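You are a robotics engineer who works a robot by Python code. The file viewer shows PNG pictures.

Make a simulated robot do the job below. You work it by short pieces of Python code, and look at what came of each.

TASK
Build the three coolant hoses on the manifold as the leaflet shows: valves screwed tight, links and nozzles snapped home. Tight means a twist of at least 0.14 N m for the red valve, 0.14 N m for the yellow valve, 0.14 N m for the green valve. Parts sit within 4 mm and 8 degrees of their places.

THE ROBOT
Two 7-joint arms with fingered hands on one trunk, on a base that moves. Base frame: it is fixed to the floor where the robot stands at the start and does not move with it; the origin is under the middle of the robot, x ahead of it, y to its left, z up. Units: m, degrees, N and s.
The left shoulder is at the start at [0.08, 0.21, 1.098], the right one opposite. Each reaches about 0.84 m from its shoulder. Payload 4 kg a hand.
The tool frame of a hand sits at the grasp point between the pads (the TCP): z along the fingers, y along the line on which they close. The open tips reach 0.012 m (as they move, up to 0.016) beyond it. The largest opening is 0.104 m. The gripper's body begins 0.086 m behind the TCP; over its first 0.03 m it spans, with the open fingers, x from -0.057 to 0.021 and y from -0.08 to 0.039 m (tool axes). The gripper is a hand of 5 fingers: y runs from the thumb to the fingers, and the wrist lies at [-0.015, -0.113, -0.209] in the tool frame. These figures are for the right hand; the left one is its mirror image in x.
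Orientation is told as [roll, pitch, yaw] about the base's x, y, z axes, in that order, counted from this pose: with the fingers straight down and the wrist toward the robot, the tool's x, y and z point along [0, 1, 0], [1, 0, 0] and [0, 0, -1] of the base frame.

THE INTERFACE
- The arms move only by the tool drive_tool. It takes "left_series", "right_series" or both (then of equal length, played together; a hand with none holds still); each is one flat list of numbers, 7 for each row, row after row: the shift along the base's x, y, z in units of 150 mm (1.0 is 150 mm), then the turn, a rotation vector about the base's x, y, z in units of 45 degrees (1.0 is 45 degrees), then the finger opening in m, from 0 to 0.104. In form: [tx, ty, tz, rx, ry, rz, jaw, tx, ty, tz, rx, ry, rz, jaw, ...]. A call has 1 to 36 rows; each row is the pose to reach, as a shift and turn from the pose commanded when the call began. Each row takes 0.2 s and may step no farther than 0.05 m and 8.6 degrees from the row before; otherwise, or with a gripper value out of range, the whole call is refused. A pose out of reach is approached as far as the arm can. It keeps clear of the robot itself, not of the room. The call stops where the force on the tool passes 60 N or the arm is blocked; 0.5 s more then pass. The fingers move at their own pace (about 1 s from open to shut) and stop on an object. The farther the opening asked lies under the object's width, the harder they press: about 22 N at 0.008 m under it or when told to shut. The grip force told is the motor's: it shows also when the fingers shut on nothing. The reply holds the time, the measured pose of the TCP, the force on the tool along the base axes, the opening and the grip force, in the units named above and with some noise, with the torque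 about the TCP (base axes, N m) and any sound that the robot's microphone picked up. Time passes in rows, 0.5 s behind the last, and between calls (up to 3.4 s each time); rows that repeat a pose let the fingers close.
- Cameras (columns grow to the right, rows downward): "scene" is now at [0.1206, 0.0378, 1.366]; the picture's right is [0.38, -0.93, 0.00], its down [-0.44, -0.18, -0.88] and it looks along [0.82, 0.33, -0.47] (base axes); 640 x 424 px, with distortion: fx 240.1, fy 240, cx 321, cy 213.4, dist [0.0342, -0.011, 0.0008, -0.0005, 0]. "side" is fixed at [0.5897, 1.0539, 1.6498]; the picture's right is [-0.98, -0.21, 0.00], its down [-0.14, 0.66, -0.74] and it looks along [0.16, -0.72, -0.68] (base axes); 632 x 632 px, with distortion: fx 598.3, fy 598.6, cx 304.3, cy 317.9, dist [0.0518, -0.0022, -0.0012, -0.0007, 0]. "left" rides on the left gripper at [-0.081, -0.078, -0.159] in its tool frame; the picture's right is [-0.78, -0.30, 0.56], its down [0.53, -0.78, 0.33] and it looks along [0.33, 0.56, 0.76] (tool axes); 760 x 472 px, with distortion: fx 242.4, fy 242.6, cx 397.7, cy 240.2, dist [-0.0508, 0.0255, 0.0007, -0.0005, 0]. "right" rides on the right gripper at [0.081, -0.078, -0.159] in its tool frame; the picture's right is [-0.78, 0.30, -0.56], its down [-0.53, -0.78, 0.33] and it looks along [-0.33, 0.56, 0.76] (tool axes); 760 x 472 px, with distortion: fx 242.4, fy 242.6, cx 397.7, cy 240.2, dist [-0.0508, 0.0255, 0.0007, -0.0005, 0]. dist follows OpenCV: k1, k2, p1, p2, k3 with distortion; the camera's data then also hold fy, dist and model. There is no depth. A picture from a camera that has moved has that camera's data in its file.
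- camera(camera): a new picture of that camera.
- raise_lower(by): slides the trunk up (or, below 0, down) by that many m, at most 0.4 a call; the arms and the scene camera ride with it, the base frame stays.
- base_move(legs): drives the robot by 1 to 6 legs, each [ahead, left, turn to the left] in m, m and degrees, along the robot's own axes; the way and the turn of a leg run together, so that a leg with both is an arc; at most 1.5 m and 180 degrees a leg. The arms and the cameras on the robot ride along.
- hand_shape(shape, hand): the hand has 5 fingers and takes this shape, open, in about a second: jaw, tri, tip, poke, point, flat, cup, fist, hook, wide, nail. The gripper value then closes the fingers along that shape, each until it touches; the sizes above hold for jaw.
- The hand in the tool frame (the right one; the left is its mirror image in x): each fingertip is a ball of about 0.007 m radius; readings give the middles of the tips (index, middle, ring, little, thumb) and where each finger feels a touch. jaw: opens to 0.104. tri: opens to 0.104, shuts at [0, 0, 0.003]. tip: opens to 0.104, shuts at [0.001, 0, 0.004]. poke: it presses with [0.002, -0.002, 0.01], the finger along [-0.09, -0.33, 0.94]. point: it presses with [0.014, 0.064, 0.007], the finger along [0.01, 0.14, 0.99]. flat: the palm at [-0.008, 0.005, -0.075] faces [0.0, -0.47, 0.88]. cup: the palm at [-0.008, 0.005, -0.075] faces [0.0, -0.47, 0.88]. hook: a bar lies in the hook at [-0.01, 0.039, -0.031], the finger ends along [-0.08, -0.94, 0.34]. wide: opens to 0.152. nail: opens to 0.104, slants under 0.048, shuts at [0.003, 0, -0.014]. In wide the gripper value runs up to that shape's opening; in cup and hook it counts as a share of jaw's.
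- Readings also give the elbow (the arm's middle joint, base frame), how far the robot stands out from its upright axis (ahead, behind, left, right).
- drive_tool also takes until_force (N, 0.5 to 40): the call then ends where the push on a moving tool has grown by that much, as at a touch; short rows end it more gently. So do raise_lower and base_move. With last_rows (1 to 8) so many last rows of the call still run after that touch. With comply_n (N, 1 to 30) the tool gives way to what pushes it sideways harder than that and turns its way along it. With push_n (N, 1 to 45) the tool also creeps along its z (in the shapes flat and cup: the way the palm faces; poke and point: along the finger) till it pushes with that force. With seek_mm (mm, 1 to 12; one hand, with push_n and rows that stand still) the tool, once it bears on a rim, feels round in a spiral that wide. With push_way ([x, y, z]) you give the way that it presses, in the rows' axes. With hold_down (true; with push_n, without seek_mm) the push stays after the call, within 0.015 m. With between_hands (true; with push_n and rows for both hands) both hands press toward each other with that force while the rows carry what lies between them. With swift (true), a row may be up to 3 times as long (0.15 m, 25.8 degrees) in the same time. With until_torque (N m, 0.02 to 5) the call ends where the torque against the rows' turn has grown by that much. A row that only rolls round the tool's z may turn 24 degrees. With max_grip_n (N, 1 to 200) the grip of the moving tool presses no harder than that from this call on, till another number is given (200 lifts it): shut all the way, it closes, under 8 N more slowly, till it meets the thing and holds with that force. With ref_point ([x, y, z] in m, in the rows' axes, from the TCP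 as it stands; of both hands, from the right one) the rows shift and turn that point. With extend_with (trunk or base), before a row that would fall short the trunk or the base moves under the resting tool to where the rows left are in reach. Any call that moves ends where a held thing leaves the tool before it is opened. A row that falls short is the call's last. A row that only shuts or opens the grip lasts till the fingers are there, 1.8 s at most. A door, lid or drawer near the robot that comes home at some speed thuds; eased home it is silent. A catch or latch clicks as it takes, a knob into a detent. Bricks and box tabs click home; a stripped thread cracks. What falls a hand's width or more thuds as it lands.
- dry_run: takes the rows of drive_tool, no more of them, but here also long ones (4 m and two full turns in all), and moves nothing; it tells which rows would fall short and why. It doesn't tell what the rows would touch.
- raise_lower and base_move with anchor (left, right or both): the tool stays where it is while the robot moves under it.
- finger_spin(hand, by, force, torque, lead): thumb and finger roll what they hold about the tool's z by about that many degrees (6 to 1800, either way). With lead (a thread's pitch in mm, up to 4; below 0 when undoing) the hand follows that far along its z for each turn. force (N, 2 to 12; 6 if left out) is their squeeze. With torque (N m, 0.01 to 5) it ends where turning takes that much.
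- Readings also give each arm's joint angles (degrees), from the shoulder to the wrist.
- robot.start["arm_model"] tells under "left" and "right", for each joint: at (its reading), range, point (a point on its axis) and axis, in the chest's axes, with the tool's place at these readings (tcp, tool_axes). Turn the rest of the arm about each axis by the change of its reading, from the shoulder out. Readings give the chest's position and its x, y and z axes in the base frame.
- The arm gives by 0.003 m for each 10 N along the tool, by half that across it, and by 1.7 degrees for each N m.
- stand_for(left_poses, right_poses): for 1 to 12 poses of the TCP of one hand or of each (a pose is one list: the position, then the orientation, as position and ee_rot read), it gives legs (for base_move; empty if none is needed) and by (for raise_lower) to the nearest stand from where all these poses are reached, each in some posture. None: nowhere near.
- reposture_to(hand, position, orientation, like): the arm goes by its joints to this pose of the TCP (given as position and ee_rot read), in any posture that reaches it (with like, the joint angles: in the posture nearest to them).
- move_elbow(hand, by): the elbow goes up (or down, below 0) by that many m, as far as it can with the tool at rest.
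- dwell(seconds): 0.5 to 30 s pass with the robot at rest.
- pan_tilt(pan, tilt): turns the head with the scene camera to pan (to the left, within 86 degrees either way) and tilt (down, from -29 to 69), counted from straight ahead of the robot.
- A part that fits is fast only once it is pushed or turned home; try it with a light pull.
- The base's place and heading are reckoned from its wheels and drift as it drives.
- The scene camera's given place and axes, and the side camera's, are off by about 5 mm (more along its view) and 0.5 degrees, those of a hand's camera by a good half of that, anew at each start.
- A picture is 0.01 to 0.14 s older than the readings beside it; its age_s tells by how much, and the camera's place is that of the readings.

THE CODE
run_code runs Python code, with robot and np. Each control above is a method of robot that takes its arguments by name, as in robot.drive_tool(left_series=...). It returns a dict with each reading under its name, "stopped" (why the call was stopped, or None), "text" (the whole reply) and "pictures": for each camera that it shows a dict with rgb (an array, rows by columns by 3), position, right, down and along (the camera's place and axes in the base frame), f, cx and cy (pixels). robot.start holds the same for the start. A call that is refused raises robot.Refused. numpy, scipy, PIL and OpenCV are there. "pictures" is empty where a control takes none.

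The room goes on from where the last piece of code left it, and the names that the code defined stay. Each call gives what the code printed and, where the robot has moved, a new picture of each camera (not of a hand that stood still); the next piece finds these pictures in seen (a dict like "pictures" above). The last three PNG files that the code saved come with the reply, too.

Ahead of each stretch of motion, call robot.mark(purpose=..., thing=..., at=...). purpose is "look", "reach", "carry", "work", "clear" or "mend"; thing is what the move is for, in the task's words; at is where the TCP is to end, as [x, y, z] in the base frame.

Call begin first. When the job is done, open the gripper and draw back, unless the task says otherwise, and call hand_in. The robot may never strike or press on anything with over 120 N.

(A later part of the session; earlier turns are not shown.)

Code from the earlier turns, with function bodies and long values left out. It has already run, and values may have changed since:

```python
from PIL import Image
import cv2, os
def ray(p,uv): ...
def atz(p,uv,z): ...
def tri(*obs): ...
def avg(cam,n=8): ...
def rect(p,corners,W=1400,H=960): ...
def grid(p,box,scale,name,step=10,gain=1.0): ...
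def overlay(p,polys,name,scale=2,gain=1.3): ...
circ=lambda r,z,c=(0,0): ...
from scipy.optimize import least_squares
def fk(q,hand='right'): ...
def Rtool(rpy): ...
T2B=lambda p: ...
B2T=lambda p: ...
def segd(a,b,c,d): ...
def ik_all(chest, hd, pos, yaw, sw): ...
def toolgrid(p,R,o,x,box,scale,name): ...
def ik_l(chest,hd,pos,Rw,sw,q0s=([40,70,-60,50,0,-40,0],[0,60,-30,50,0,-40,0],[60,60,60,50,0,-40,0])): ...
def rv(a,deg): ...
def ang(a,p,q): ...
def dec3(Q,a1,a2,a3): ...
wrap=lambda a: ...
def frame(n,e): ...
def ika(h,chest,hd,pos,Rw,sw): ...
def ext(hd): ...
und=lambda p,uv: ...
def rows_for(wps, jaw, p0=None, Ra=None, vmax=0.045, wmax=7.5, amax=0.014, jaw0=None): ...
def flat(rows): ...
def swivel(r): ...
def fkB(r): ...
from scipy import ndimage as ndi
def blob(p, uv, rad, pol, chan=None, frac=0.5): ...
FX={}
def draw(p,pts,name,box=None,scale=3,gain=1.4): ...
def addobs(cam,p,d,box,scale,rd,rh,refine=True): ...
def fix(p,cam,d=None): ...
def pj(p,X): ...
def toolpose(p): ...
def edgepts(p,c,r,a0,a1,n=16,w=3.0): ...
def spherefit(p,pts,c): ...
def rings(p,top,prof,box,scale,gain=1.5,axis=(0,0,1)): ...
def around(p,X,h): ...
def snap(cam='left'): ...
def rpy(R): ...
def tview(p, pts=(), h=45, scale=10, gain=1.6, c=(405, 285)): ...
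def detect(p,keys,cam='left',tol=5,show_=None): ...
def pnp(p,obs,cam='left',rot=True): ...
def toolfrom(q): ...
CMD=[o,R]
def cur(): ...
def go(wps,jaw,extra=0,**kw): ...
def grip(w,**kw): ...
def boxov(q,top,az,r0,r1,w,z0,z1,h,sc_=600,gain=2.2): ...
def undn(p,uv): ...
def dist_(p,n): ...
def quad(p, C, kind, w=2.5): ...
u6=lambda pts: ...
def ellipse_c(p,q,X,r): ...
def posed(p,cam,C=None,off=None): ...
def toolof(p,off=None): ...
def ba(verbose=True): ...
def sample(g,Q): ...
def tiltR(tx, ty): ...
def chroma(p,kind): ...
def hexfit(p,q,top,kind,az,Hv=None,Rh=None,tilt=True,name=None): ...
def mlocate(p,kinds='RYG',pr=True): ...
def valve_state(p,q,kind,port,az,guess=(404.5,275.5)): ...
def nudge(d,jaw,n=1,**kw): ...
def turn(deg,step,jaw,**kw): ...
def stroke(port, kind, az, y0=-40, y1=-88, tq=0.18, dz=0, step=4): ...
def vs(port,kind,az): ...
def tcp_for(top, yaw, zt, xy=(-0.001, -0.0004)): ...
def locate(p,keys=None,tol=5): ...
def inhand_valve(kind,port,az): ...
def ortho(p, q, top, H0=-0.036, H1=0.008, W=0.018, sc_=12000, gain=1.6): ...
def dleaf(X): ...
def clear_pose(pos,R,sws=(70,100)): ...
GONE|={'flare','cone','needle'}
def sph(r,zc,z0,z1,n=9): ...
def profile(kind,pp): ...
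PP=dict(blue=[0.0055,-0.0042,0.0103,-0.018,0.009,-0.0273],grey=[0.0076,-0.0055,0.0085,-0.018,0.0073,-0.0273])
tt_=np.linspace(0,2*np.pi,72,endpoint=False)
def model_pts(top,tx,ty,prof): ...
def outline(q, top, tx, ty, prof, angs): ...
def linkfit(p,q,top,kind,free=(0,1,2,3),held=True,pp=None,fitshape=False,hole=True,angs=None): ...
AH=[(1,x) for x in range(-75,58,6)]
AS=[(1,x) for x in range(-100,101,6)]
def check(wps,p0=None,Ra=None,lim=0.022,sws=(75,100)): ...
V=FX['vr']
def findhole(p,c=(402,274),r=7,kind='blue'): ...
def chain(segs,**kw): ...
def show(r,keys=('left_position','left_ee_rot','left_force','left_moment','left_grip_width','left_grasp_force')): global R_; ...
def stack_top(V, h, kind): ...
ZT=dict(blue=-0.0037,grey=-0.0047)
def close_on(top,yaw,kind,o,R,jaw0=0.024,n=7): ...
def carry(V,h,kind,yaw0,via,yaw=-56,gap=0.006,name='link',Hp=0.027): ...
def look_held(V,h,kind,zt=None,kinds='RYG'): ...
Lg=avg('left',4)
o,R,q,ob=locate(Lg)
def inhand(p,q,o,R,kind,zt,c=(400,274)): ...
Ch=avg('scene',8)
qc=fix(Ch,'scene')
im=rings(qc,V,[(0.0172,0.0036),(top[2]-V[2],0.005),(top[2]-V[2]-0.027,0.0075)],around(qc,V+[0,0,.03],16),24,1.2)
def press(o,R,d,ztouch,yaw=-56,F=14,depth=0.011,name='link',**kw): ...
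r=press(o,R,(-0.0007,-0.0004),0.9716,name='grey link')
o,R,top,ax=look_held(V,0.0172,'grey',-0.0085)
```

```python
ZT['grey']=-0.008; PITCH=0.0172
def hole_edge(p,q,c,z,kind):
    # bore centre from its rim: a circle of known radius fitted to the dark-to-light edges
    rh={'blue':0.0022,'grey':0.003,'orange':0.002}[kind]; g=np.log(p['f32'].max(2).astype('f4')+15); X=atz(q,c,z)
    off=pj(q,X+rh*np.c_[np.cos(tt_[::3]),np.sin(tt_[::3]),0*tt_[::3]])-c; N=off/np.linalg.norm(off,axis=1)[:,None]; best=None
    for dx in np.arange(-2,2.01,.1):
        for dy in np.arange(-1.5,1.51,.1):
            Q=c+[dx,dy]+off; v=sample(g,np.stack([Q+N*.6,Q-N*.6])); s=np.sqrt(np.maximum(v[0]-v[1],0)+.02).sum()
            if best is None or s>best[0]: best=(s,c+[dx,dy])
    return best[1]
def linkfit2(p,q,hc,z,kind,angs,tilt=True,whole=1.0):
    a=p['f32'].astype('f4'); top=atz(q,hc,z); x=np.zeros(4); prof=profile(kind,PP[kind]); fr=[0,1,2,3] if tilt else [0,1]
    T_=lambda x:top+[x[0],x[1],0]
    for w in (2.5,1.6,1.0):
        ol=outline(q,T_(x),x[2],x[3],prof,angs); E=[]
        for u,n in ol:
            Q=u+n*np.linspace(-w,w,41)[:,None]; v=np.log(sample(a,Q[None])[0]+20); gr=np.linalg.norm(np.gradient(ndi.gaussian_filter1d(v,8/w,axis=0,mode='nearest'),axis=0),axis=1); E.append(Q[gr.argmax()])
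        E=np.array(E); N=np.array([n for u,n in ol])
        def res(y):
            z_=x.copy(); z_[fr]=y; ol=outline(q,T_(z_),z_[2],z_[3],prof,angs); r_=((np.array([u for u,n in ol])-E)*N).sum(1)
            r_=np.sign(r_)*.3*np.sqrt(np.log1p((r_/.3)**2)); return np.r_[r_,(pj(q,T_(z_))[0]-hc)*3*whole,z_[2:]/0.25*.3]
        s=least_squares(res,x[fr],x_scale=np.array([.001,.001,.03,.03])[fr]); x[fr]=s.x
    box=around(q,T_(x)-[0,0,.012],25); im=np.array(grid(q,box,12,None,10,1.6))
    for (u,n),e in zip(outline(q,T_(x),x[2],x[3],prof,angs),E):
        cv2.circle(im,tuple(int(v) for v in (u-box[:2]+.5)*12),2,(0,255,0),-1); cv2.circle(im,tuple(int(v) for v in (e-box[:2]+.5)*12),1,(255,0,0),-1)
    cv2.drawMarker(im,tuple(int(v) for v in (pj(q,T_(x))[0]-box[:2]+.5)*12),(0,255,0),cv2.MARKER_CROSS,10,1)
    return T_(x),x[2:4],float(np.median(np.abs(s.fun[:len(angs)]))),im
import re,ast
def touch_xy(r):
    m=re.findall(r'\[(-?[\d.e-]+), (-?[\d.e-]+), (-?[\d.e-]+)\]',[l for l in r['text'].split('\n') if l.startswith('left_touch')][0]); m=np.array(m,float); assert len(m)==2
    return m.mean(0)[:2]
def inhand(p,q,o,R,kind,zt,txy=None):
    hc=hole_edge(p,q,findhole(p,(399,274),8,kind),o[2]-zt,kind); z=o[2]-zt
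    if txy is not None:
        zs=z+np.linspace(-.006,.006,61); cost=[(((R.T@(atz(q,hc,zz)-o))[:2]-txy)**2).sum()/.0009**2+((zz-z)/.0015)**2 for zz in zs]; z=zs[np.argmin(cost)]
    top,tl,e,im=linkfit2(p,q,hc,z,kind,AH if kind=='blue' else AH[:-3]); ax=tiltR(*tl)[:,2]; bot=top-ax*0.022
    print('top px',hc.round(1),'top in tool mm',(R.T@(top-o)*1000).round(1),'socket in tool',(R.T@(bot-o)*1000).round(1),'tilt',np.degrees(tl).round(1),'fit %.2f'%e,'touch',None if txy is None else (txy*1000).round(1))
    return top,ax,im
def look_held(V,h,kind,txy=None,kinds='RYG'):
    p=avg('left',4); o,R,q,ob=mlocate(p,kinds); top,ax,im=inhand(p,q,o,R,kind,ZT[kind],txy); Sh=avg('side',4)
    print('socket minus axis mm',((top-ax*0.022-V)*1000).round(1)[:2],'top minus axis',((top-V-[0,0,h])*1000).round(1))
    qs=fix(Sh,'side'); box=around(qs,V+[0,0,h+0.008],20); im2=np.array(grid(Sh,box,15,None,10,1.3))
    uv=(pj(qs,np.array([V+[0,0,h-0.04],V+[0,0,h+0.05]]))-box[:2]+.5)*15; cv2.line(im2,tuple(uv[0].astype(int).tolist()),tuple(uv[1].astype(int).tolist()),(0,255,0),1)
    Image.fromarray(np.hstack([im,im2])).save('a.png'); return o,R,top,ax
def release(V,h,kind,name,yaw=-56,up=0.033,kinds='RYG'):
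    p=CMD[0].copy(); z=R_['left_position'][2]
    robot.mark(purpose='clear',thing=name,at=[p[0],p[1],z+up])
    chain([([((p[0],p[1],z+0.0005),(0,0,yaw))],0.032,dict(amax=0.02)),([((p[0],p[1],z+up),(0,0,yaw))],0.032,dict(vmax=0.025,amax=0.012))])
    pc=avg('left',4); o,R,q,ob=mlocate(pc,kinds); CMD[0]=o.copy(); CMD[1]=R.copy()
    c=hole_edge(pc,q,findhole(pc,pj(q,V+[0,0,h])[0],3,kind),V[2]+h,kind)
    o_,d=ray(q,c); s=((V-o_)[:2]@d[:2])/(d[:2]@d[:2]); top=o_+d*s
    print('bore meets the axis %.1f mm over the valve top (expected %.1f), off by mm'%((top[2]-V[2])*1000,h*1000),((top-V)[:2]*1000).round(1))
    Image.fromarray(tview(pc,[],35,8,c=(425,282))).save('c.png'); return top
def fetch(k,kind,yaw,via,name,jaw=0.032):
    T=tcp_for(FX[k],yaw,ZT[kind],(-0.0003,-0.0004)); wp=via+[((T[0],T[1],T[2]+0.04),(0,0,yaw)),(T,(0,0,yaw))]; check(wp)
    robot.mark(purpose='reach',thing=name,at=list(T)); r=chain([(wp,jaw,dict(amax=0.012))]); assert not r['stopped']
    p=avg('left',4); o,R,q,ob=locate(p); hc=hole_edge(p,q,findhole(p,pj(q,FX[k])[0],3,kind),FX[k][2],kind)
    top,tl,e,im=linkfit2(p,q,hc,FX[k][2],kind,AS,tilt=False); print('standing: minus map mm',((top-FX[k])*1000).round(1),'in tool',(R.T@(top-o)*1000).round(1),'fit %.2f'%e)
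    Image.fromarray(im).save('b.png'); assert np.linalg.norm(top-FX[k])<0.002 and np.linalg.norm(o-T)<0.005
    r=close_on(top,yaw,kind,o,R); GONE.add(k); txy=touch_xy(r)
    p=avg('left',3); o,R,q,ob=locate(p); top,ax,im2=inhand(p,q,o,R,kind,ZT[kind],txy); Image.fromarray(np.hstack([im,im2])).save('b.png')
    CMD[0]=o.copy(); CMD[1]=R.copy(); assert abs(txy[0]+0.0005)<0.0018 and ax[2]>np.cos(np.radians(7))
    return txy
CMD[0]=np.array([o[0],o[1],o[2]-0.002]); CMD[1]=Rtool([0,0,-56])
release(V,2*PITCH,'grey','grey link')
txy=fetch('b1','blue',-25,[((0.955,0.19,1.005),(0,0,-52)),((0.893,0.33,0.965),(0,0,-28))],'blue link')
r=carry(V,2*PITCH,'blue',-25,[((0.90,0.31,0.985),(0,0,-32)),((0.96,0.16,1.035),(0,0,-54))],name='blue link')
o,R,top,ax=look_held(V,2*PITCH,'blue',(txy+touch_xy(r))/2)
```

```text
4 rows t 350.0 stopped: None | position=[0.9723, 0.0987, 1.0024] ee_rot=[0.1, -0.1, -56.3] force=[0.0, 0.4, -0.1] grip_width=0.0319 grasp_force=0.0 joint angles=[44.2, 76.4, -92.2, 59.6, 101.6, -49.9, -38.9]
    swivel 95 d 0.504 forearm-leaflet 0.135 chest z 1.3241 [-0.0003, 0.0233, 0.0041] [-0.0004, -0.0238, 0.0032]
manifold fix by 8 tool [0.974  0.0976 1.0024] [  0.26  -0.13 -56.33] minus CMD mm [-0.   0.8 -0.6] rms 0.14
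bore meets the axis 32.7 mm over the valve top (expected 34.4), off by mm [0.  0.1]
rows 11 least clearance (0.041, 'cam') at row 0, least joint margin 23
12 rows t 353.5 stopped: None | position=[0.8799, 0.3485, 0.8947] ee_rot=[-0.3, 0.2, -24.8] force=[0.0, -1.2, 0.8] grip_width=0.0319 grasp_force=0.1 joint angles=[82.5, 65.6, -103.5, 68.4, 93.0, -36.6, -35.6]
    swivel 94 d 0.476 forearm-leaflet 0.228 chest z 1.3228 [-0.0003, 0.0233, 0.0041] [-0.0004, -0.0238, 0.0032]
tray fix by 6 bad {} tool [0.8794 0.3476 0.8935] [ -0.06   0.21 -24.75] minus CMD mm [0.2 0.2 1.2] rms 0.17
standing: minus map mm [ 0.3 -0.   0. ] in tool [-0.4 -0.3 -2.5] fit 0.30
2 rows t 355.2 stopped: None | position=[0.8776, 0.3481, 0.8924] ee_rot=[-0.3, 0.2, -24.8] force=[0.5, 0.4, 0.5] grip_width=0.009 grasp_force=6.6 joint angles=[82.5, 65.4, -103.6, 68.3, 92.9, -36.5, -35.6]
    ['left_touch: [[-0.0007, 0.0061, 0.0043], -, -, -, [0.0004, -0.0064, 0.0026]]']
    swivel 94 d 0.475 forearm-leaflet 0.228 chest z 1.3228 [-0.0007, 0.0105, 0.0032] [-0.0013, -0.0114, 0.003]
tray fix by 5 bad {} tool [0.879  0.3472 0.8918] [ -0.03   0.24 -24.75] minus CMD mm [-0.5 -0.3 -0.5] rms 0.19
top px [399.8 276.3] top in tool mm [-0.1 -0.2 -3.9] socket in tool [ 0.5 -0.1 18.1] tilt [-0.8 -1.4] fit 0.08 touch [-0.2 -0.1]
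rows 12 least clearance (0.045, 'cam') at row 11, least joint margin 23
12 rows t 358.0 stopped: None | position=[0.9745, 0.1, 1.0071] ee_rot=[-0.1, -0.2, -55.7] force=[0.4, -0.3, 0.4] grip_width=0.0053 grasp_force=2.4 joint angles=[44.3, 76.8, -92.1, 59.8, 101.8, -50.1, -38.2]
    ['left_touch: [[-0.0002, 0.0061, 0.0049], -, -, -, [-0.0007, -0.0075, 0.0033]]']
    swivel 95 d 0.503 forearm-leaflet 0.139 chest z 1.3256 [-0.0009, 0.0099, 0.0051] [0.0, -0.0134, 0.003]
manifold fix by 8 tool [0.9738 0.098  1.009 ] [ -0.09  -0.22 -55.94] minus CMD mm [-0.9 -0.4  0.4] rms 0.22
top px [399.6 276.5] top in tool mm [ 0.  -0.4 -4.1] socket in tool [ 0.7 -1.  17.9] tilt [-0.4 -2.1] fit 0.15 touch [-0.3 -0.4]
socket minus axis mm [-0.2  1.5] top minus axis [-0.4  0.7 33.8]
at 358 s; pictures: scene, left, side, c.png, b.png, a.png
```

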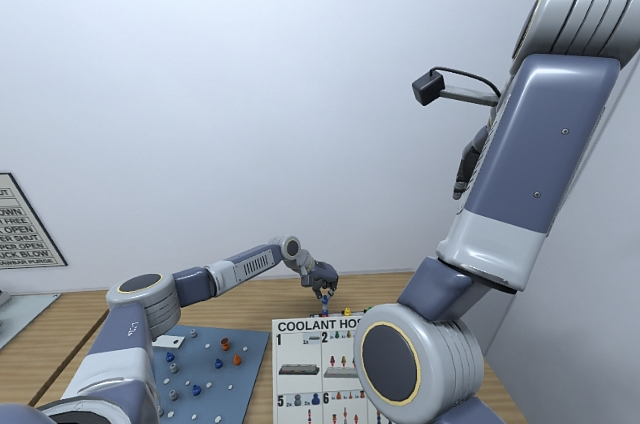

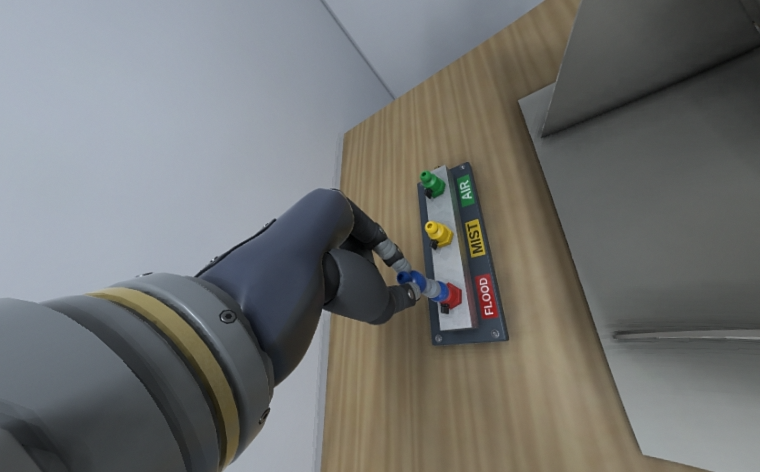

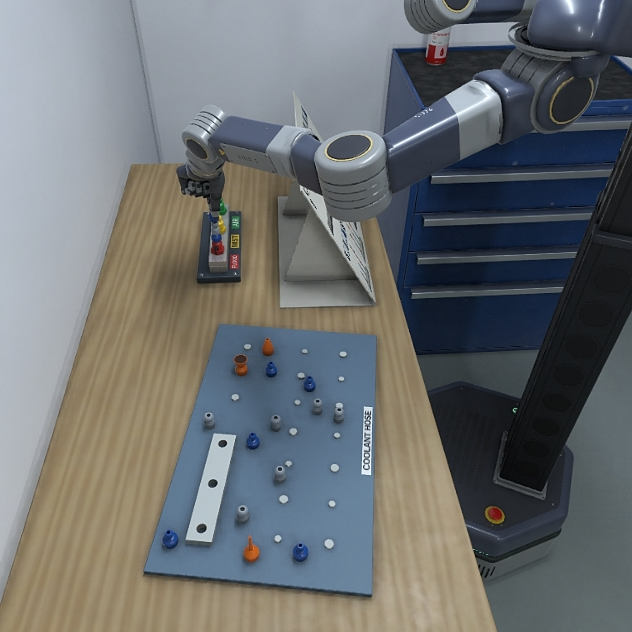

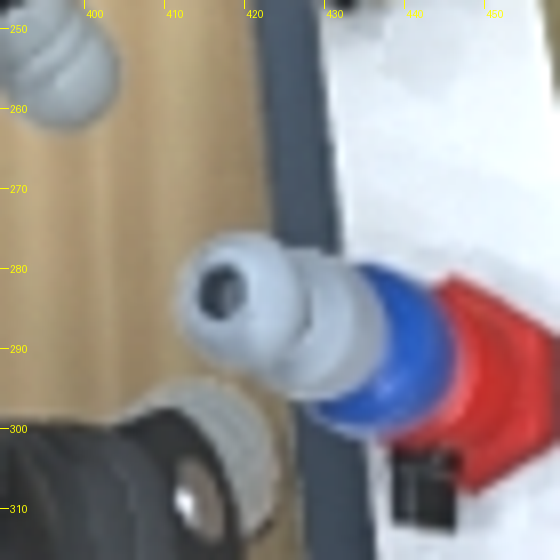

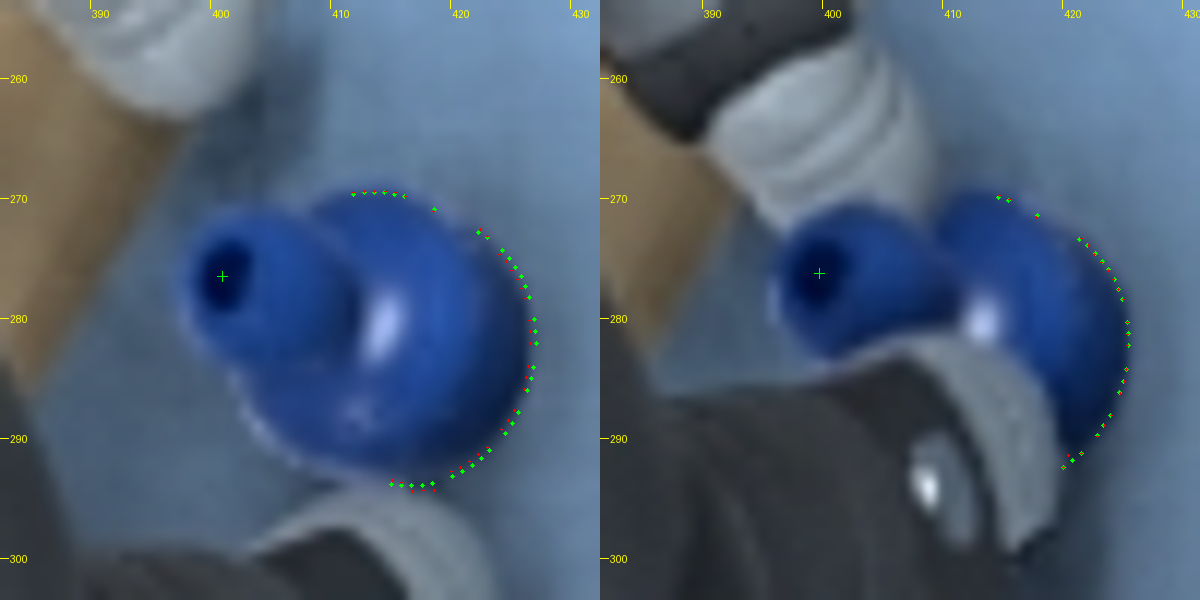

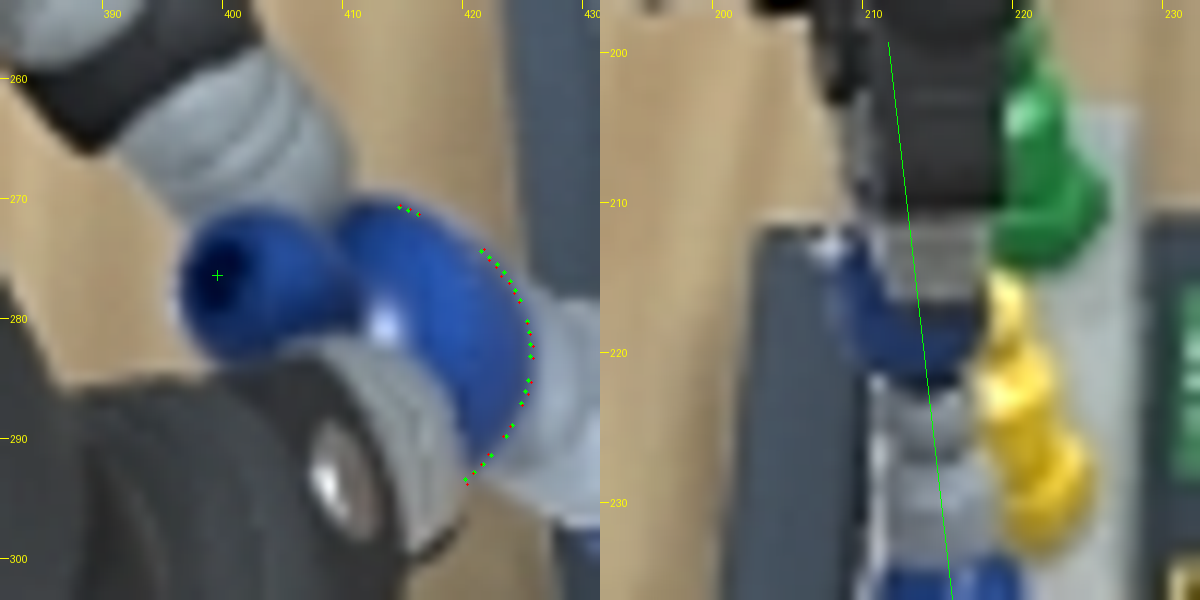

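```python
PITCH=0.017
def seat(V,h,kind,o,R,top,ax,yaw=-56,name='link',F=14,**kw):
    d=-(top-ax*0.016-V)[:2]; assert np.linalg.norm(d)<0.004
    zt=V[2]+h+PITCH-(top[2]-o[2])
    r=press(o,R,d,zt,yaw,F,name=name,**kw); ok='snap' in r['text'].split('heard:')[-1] if 'heard:' in r['text'] else False
    print('SNAP' if ok else 'NO SNAP','expected seat z %.4f'%zt); return ok
ok=seat(V,2*PITCH,'blue',o,R,top,ax,name='blue link')
if not ok: o,R,top,ax=look_held(V,2*PITCH,'blue')
```

```text
12 rows t 361.0 stopped: stopped in row 12 (left hand): the force on the tool changed by as much as was asked; the commanded pose now lies on the row's line, as far along as the tool got | position=[0.9741, 0.0977, 0.9916] ee_rot=[0.0, -0.4, -56.3] force=[0.2, -0.3, 3.4] grip_width=0.0055 grasp_force=7.2 joint angles=[43.5, 75.5, -93.0, 57.9, 102.7, -48.7, -40.6]
    ['left_touch: [[-0.0007, 0.0048, 0.0051], -, -, -, [-0.0003, -0.009, 0.0035]]', 'heard: snap']
    swivel 94 d 0.508 forearm-leaflet 0.129 chest z 1.3245 [-0.0005, 0.0077, 0.004] [-0.0005, -0.0131, 0.0028]
    CMD reset to the reading
SNAP expected seat z 0.9918
at 361 s; pictures: scene, left, side
```

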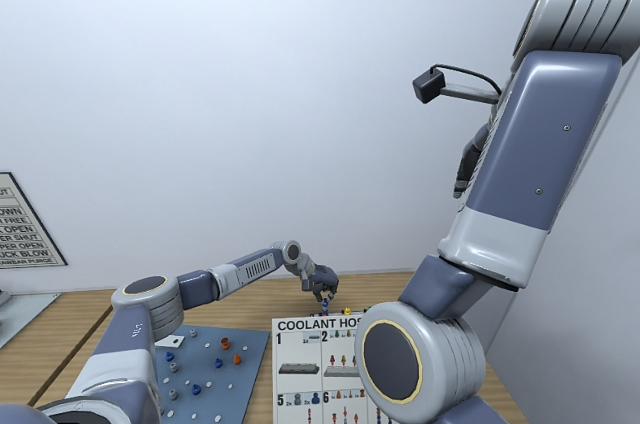

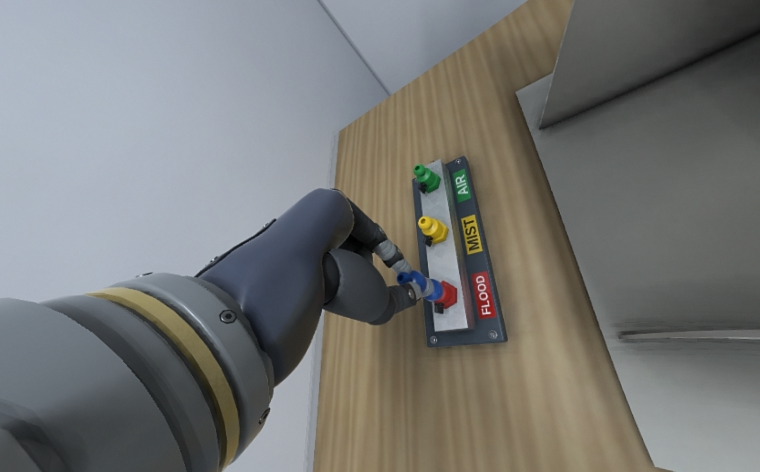

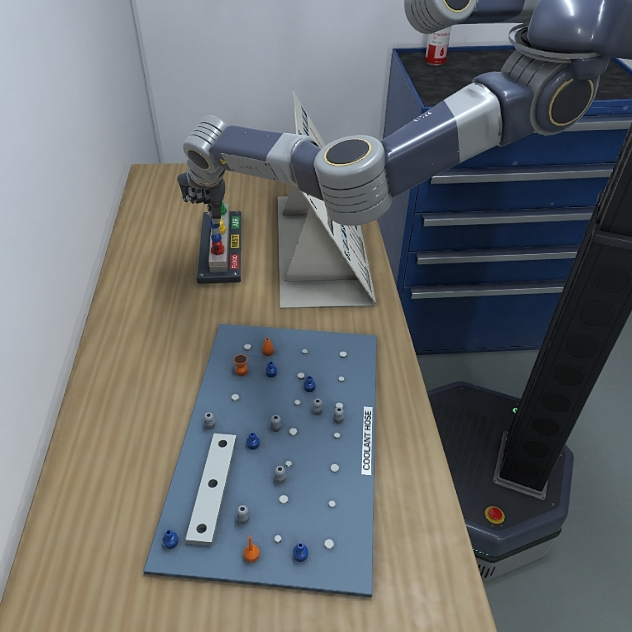

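```python
release(V,3*PITCH,'blue','blue link')
txy=fetch('g1','grey',-30,[((0.955,0.19,1.025),(0,0,-53)),((0.88,0.43,0.985),(0,0,-36))],'grey link')
r=carry(V,3*PITCH,'grey',-30,[((0.885,0.41,1.0),(0,0,-38)),((0.958,0.17,1.05),(0,0,-54))],name='grey link')
o,R,top,ax=look_held(V,3*PITCH,'grey',(txy+touch_xy(r))/2)
assert ax[2]>np.cos(np.radians(5))
ok=seat(V,3*PITCH,'grey',o,R,top,ax,name='grey link')
if not ok: o,R,top,ax=look_held(V,3*PITCH,'grey')
```

```text
4 rows t 363.1 stopped: None | position=[0.9729, 0.0981, 1.0229] ee_rot=[0.0, -0.4, -56.2] force=[-0.2, -0.3, 0.0] grip_width=0.0313 grasp_force=0.0 joint angles=[44.6, 78.5, -91.4, 60.7, 102.3, -51.4, -37.5]
    swivel 94 d 0.499 forearm-leaflet 0.149 chest z 1.3237 [0.0, 0.0233, 0.0043] [-0.0001, -0.0236, 0.0032]
manifold fix by 8 tool [0.9749 0.097  1.0231] [ -0.03  -0.29 -56.27] minus CMD mm [ 0.8  0.3 -1.5] rms 0.15
bore meets the axis 50.4 mm over the valve top (expected 51.0), off by mm [0.1 0.3]
rows 14 least clearance (0.056, 'cam') at row 0, least joint margin 24
15 rows t 366.6 stopped: None | position=[0.8553, 0.5067, 0.8868] ee_rot=[-0.1, 0.2, -30.0] force=[1.0, -1.5, 1.5] grip_width=0.0316 grasp_force=0.0 joint angles=[78.5, 64.4, -86.1, 32.0, 111.7, -58.8, -81.1]
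    ['left_touch: [-, -, -, -, [0.0047, -0.0283, 0.0055]]']
    swivel 100 d 0.568 forearm-leaflet 0.349 chest z 1.3234 [0.0, 0.0233, 0.0043] [-0.001, -0.0229, 0.0029]
tray fix by 9 bad {} tool [0.8549 0.5064 0.8874] [ -0.11   0.17 -30.05] minus CMD mm [ 0.2  0.1 -0.8] rms 0.47
standing: minus map mm [ 0.2 -0.3  0. ] in tool [-0.7 -0.2 -8.8] fit 0.22
2 rows t 368.5 stopped: None | position=[0.855, 0.5066, 0.8873] ee_rot=[-0.1, 0.2, -30.0] force=[-0.5, -0.1, 0.7] grip_width=0.0172 grasp_force=7.1 joint angles=[78.8, 64.4, -86.2, 32.5, 111.5, -58.7, -80.7]
    ['left_touch: [[-0.001, 0.0068, 0.0032], -, -, -, [0.0003, -0.0063, 0.0024]]']
    swivel 102 d 0.567 forearm-leaflet 0.351 chest z 1.3233 [-0.0004, 0.0118, 0.0029] [-0.0008, -0.011, 0.0016]
tray fix by 8 bad {} tool [0.8546 0.5063 0.888 ] [ -0.05   0.2  -30.08] minus CMD mm [-0.3  0.2 -0.1] rms 0.43
top px [396.5 273.1] top in tool mm [-0.7  1.1 -8.8] socket in tool [-0.9  0.8 13.2] tilt [ 1.3 -0.1] fit 0.07 touch [-0.4  0.2]
rows 15 least clearance (0.054, 'cam') at row 14, least joint margin 23
16 rows t 372.1 stopped: None | position=[0.9744, 0.0977, 1.0203] ee_rot=[0.2, -0.4, -55.6] force=[0.3, 0.9, -0.5] grip_width=0.0159 grasp_force=7.6 joint angles=[44.7, 78.0, -92.3, 60.8, 102.1, -50.0, -37.2]
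    ['left_touch: [[-0.0004, 0.0062, 0.0032], -, -, -, [-0.0005, -0.0062, 0.0015]]']
    swivel 93 d 0.501 forearm-leaflet 0.148 chest z 1.3312 [-0.0004, 0.0118, 0.0029] [-0.0008, -0.011, 0.0016]
manifold fix by 12 tool [0.9747 0.0978 1.0214] [  0.27  -0.26 -55.61] minus CMD mm [-0.  -0.7  0.4] rms 0.48
top px [396.6 273.4] top in tool mm [-0.7  0.9 -8.8] socket in tool [-0.8  0.5 13.2] tilt [ 0.3 -0.6] fit 0.11 touch [-0.4  0.1]
socket minus axis mm [ 0.4 -0.7] top minus axis [ 0.5 -1.  34.2]
11 rows t 374.8 stopped: None | position=[0.975, 0.0994, 0.9938] ee_rot=[-0.1, 0.1, -56.1] force=[-2.0, 0.1, 5.3] grip_width=0.0128 grasp_force=6.7 joint angles=[43.5, 74.8, -92.1, 57.7, 101.4, -49.5, -40.3]
    ['left_touch: [[0.0012, 0.009, 0.0029], -, -, -, [0.0001, -0.0076, 0.0026]]', 'heard: snap']
    swivel 96 d 0.510 forearm-leaflet 0.130 chest z 1.331 [-0.0003, 0.0125, 0.0038] [0.0013, -0.0137, 0.0026]
SNAP expected seat z 1.0041
at 375 s; pictures: scene, left, side, c.png, b.png, a.png
```

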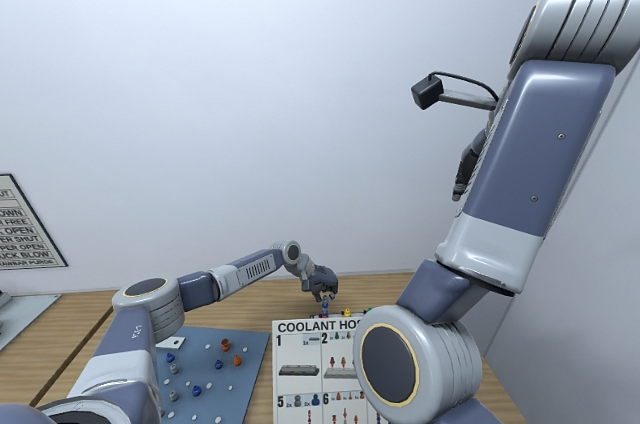

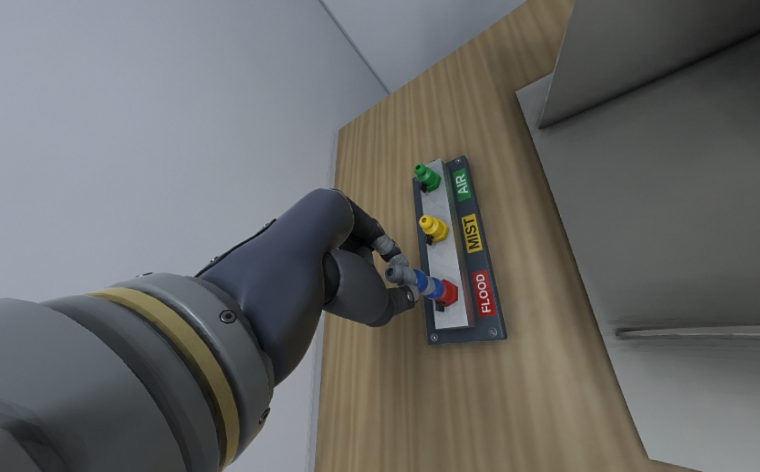

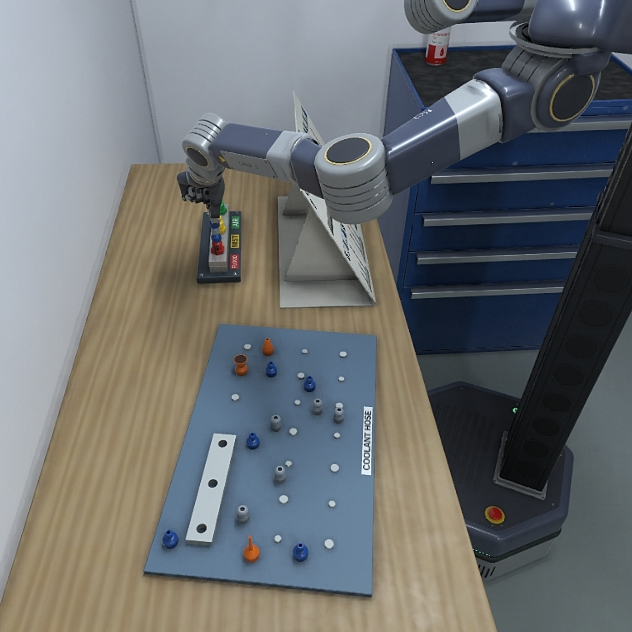

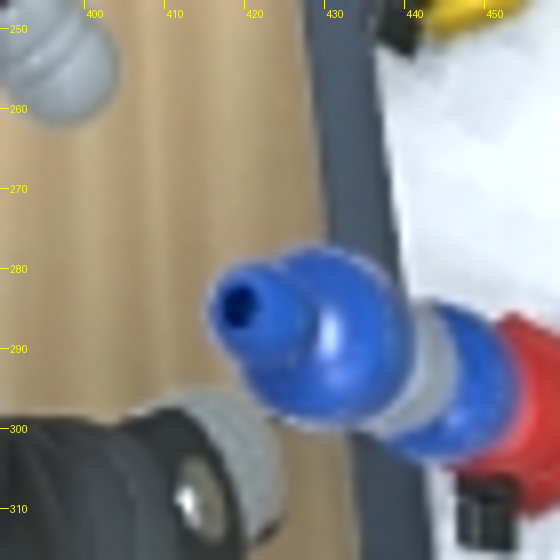

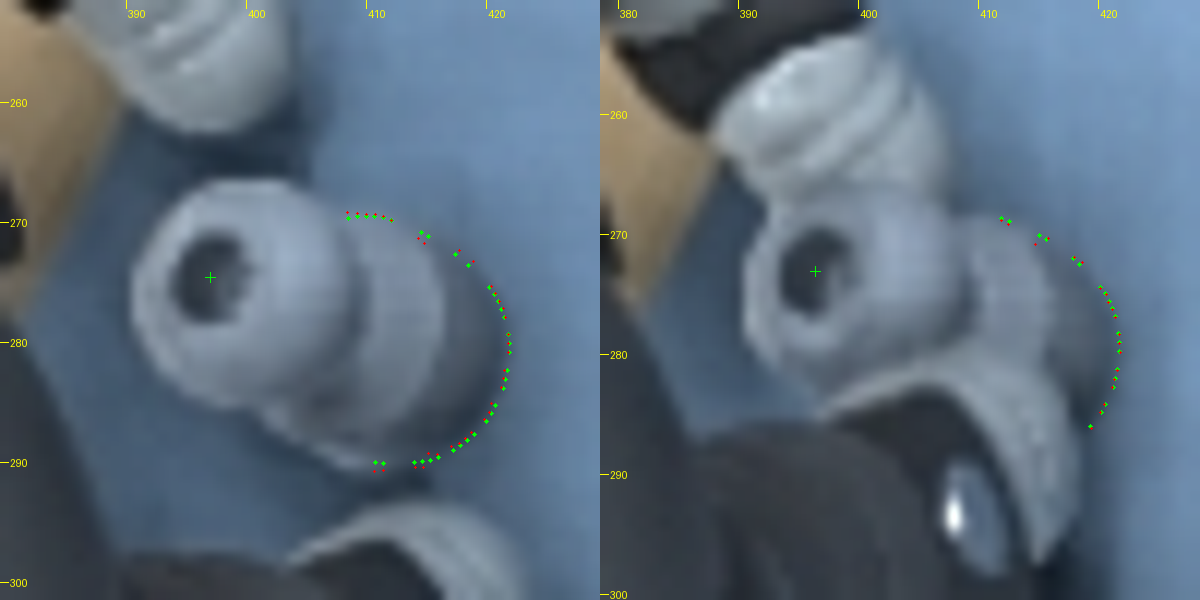

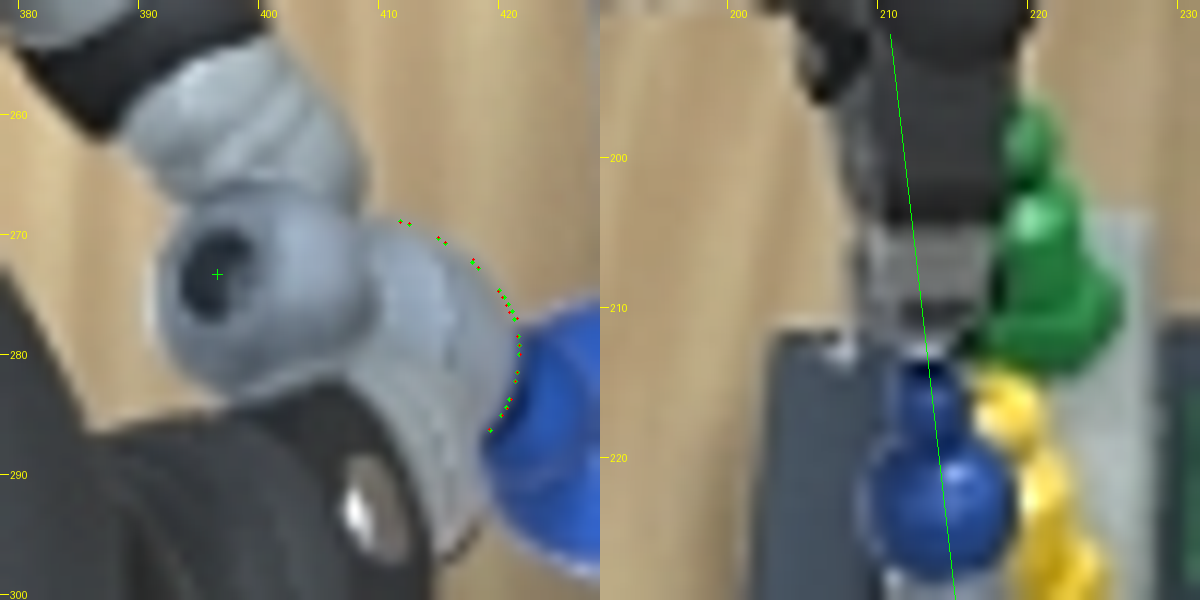

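```python
release(V,4*PITCH,'grey','grey link',up=0.043)
V=FX['vy']; ZC=1.055
txy=fetch('b3','blue',-32,[((0.955,0.19,1.035),(0,0,-53)),((0.83,0.355,0.975),(0,0,-36))],'blue link',jaw=0.03)
r=carry(V,0,'blue',-32,[((0.84,0.345,0.995),(0,0,-38)),((0.95,0.18,ZC),(0,0,-54)),((0.983,0.068,ZC),(0,0,-56)),((V[0]+.0005,V[1]+.001,1.02),(0,0,-56))],name='blue link')
o,R,top,ax=look_held(V,0,'blue',(txy+touch_xy(r))/2)
```

```text
5 rows t 376.7 stopped: None | position=[0.9731, 0.1001, 1.0357] ee_rot=[0.0, 0.3, -56.1] force=[-0.3, -0.7, -0.7] grip_width=0.0318 grasp_force=0.0 joint angles=[44.5, 79.4, -90.9, 60.7, 102.3, -52.7, -36.9]
    swivel 94 d 0.499 forearm-leaflet 0.159 chest z 1.3313 [-0.0001, 0.023, 0.0034] [0.0003, -0.0232, 0.0032]
manifold fix by 8 tool [0.9751 0.0991 1.0367] [ -0.1    0.29 -56.22] minus CMD mm [ 0.8  0.5 -0.1] rms 0.19
bore meets the axis 67.1 mm over the valve top (expected 68.0), off by mm [0.  0.2]
rows 13 least clearance (0.066, 'cam') at row 3, least joint margin 4
13 rows t 380.5 stopped: None | position=[0.7861, 0.3755, 0.8913] ee_rot=[0.0, -0.1, -31.9] force=[-0.7, 0.4, 0.5] grip_width=0.0296 grasp_force=0.1 joint angles=[101.4, 61.8, -105.6, 77.7, 95.4, -43.5, -54.3]
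    swivel 97 d 0.446 forearm-leaflet 0.278 chest z 1.3312 [0.0004, 0.0216, 0.0043] [-0.0004, -0.0231, 0.0035]
tray fix by 11 bad {} tool [0.786  0.3746 0.8924] [  0.19   0.08 -31.87] minus CMD mm [-1.1  0.  -0. ] rms 0.27
standing: minus map mm [0.6 0.3 0. ] in tool [ 0.8  0.9 -3.7] fit 0.27
2 rows t 382.3 stopped: None | position=[0.788, 0.3751, 0.8928] ee_rot=[0.0, -0.2, -31.9] force=[-0.3, 0.1, 0.3] grip_width=0.0066 grasp_force=7.0 joint angles=[101.0, 61.7, -105.4, 77.4, 95.4, -43.6, -54.2]
    ['left_touch: [[-0.0005, 0.0055, 0.0048], -, -, -, [-0.0013, -0.0079, 0.0024]]']
    swivel 98 d 0.446 forearm-leaflet 0.277 chest z 1.3312 [-0.0019, 0.0086, 0.0042] [0.0002, -0.0133, 0.0025]
tray fix by 9 bad {'d5': 2.5} tool [0.7881 0.3746 0.8926] [  0.16  -0.03 -31.85] minus CMD mm [ 0.4 -0.2  0.1] rms 0.24
top px [400.5 276.7] top in tool mm [-0.7 -1.1 -4.3] socket in tool [-0.3 -1.2 17.7] tilt [-0.4 -1.3] fit 0.07 touch [-0.9 -1.2]
rows 16 least clearance (0.03, 'cam') at row 15, least joint margin 5
17 rows t 386.3 stopped: None | position=[0.9958, 0.0272, 0.9737] ee_rot=[-0.3, -0.4, -56.5] force=[0.0, 0.9, 0.0] grip_width=0.0065 grasp_force=6.8 joint angles=[30.4, 73.4, -91.8, 47.3, 101.7, -45.6, -38.6]
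    ['left_touch: [[-0.001, 0.0044, 0.0034], -, -, -, [-0.0007, -0.0081, 0.0025]]']
    swivel 93 d 0.537 forearm-leaflet 0.104 chest z 1.3305 [-0.0026, 0.0084, 0.0038] [-0.0007, -0.0133, 0.0026]
manifold fix by 12 tool [0.9967 0.0252 0.9743] [ -0.21  -0.34 -56.47] minus CMD mm [ 0.8 -1.  -0.1] rms 0.27
top px [400.5 276.4] top in tool mm [-0.9 -0.9 -4.5] socket in tool [-0.6 -1.9 17.5] tilt [ 0.6 -2.1] fit 0.08 touch [-0.9 -1.5]
socket minus axis mm [-0.1  0.9] top minus axis [ 0.2  0.1 33.7]
at 386 s; pictures: scene, left, side, c.png, b.png, a.png
```

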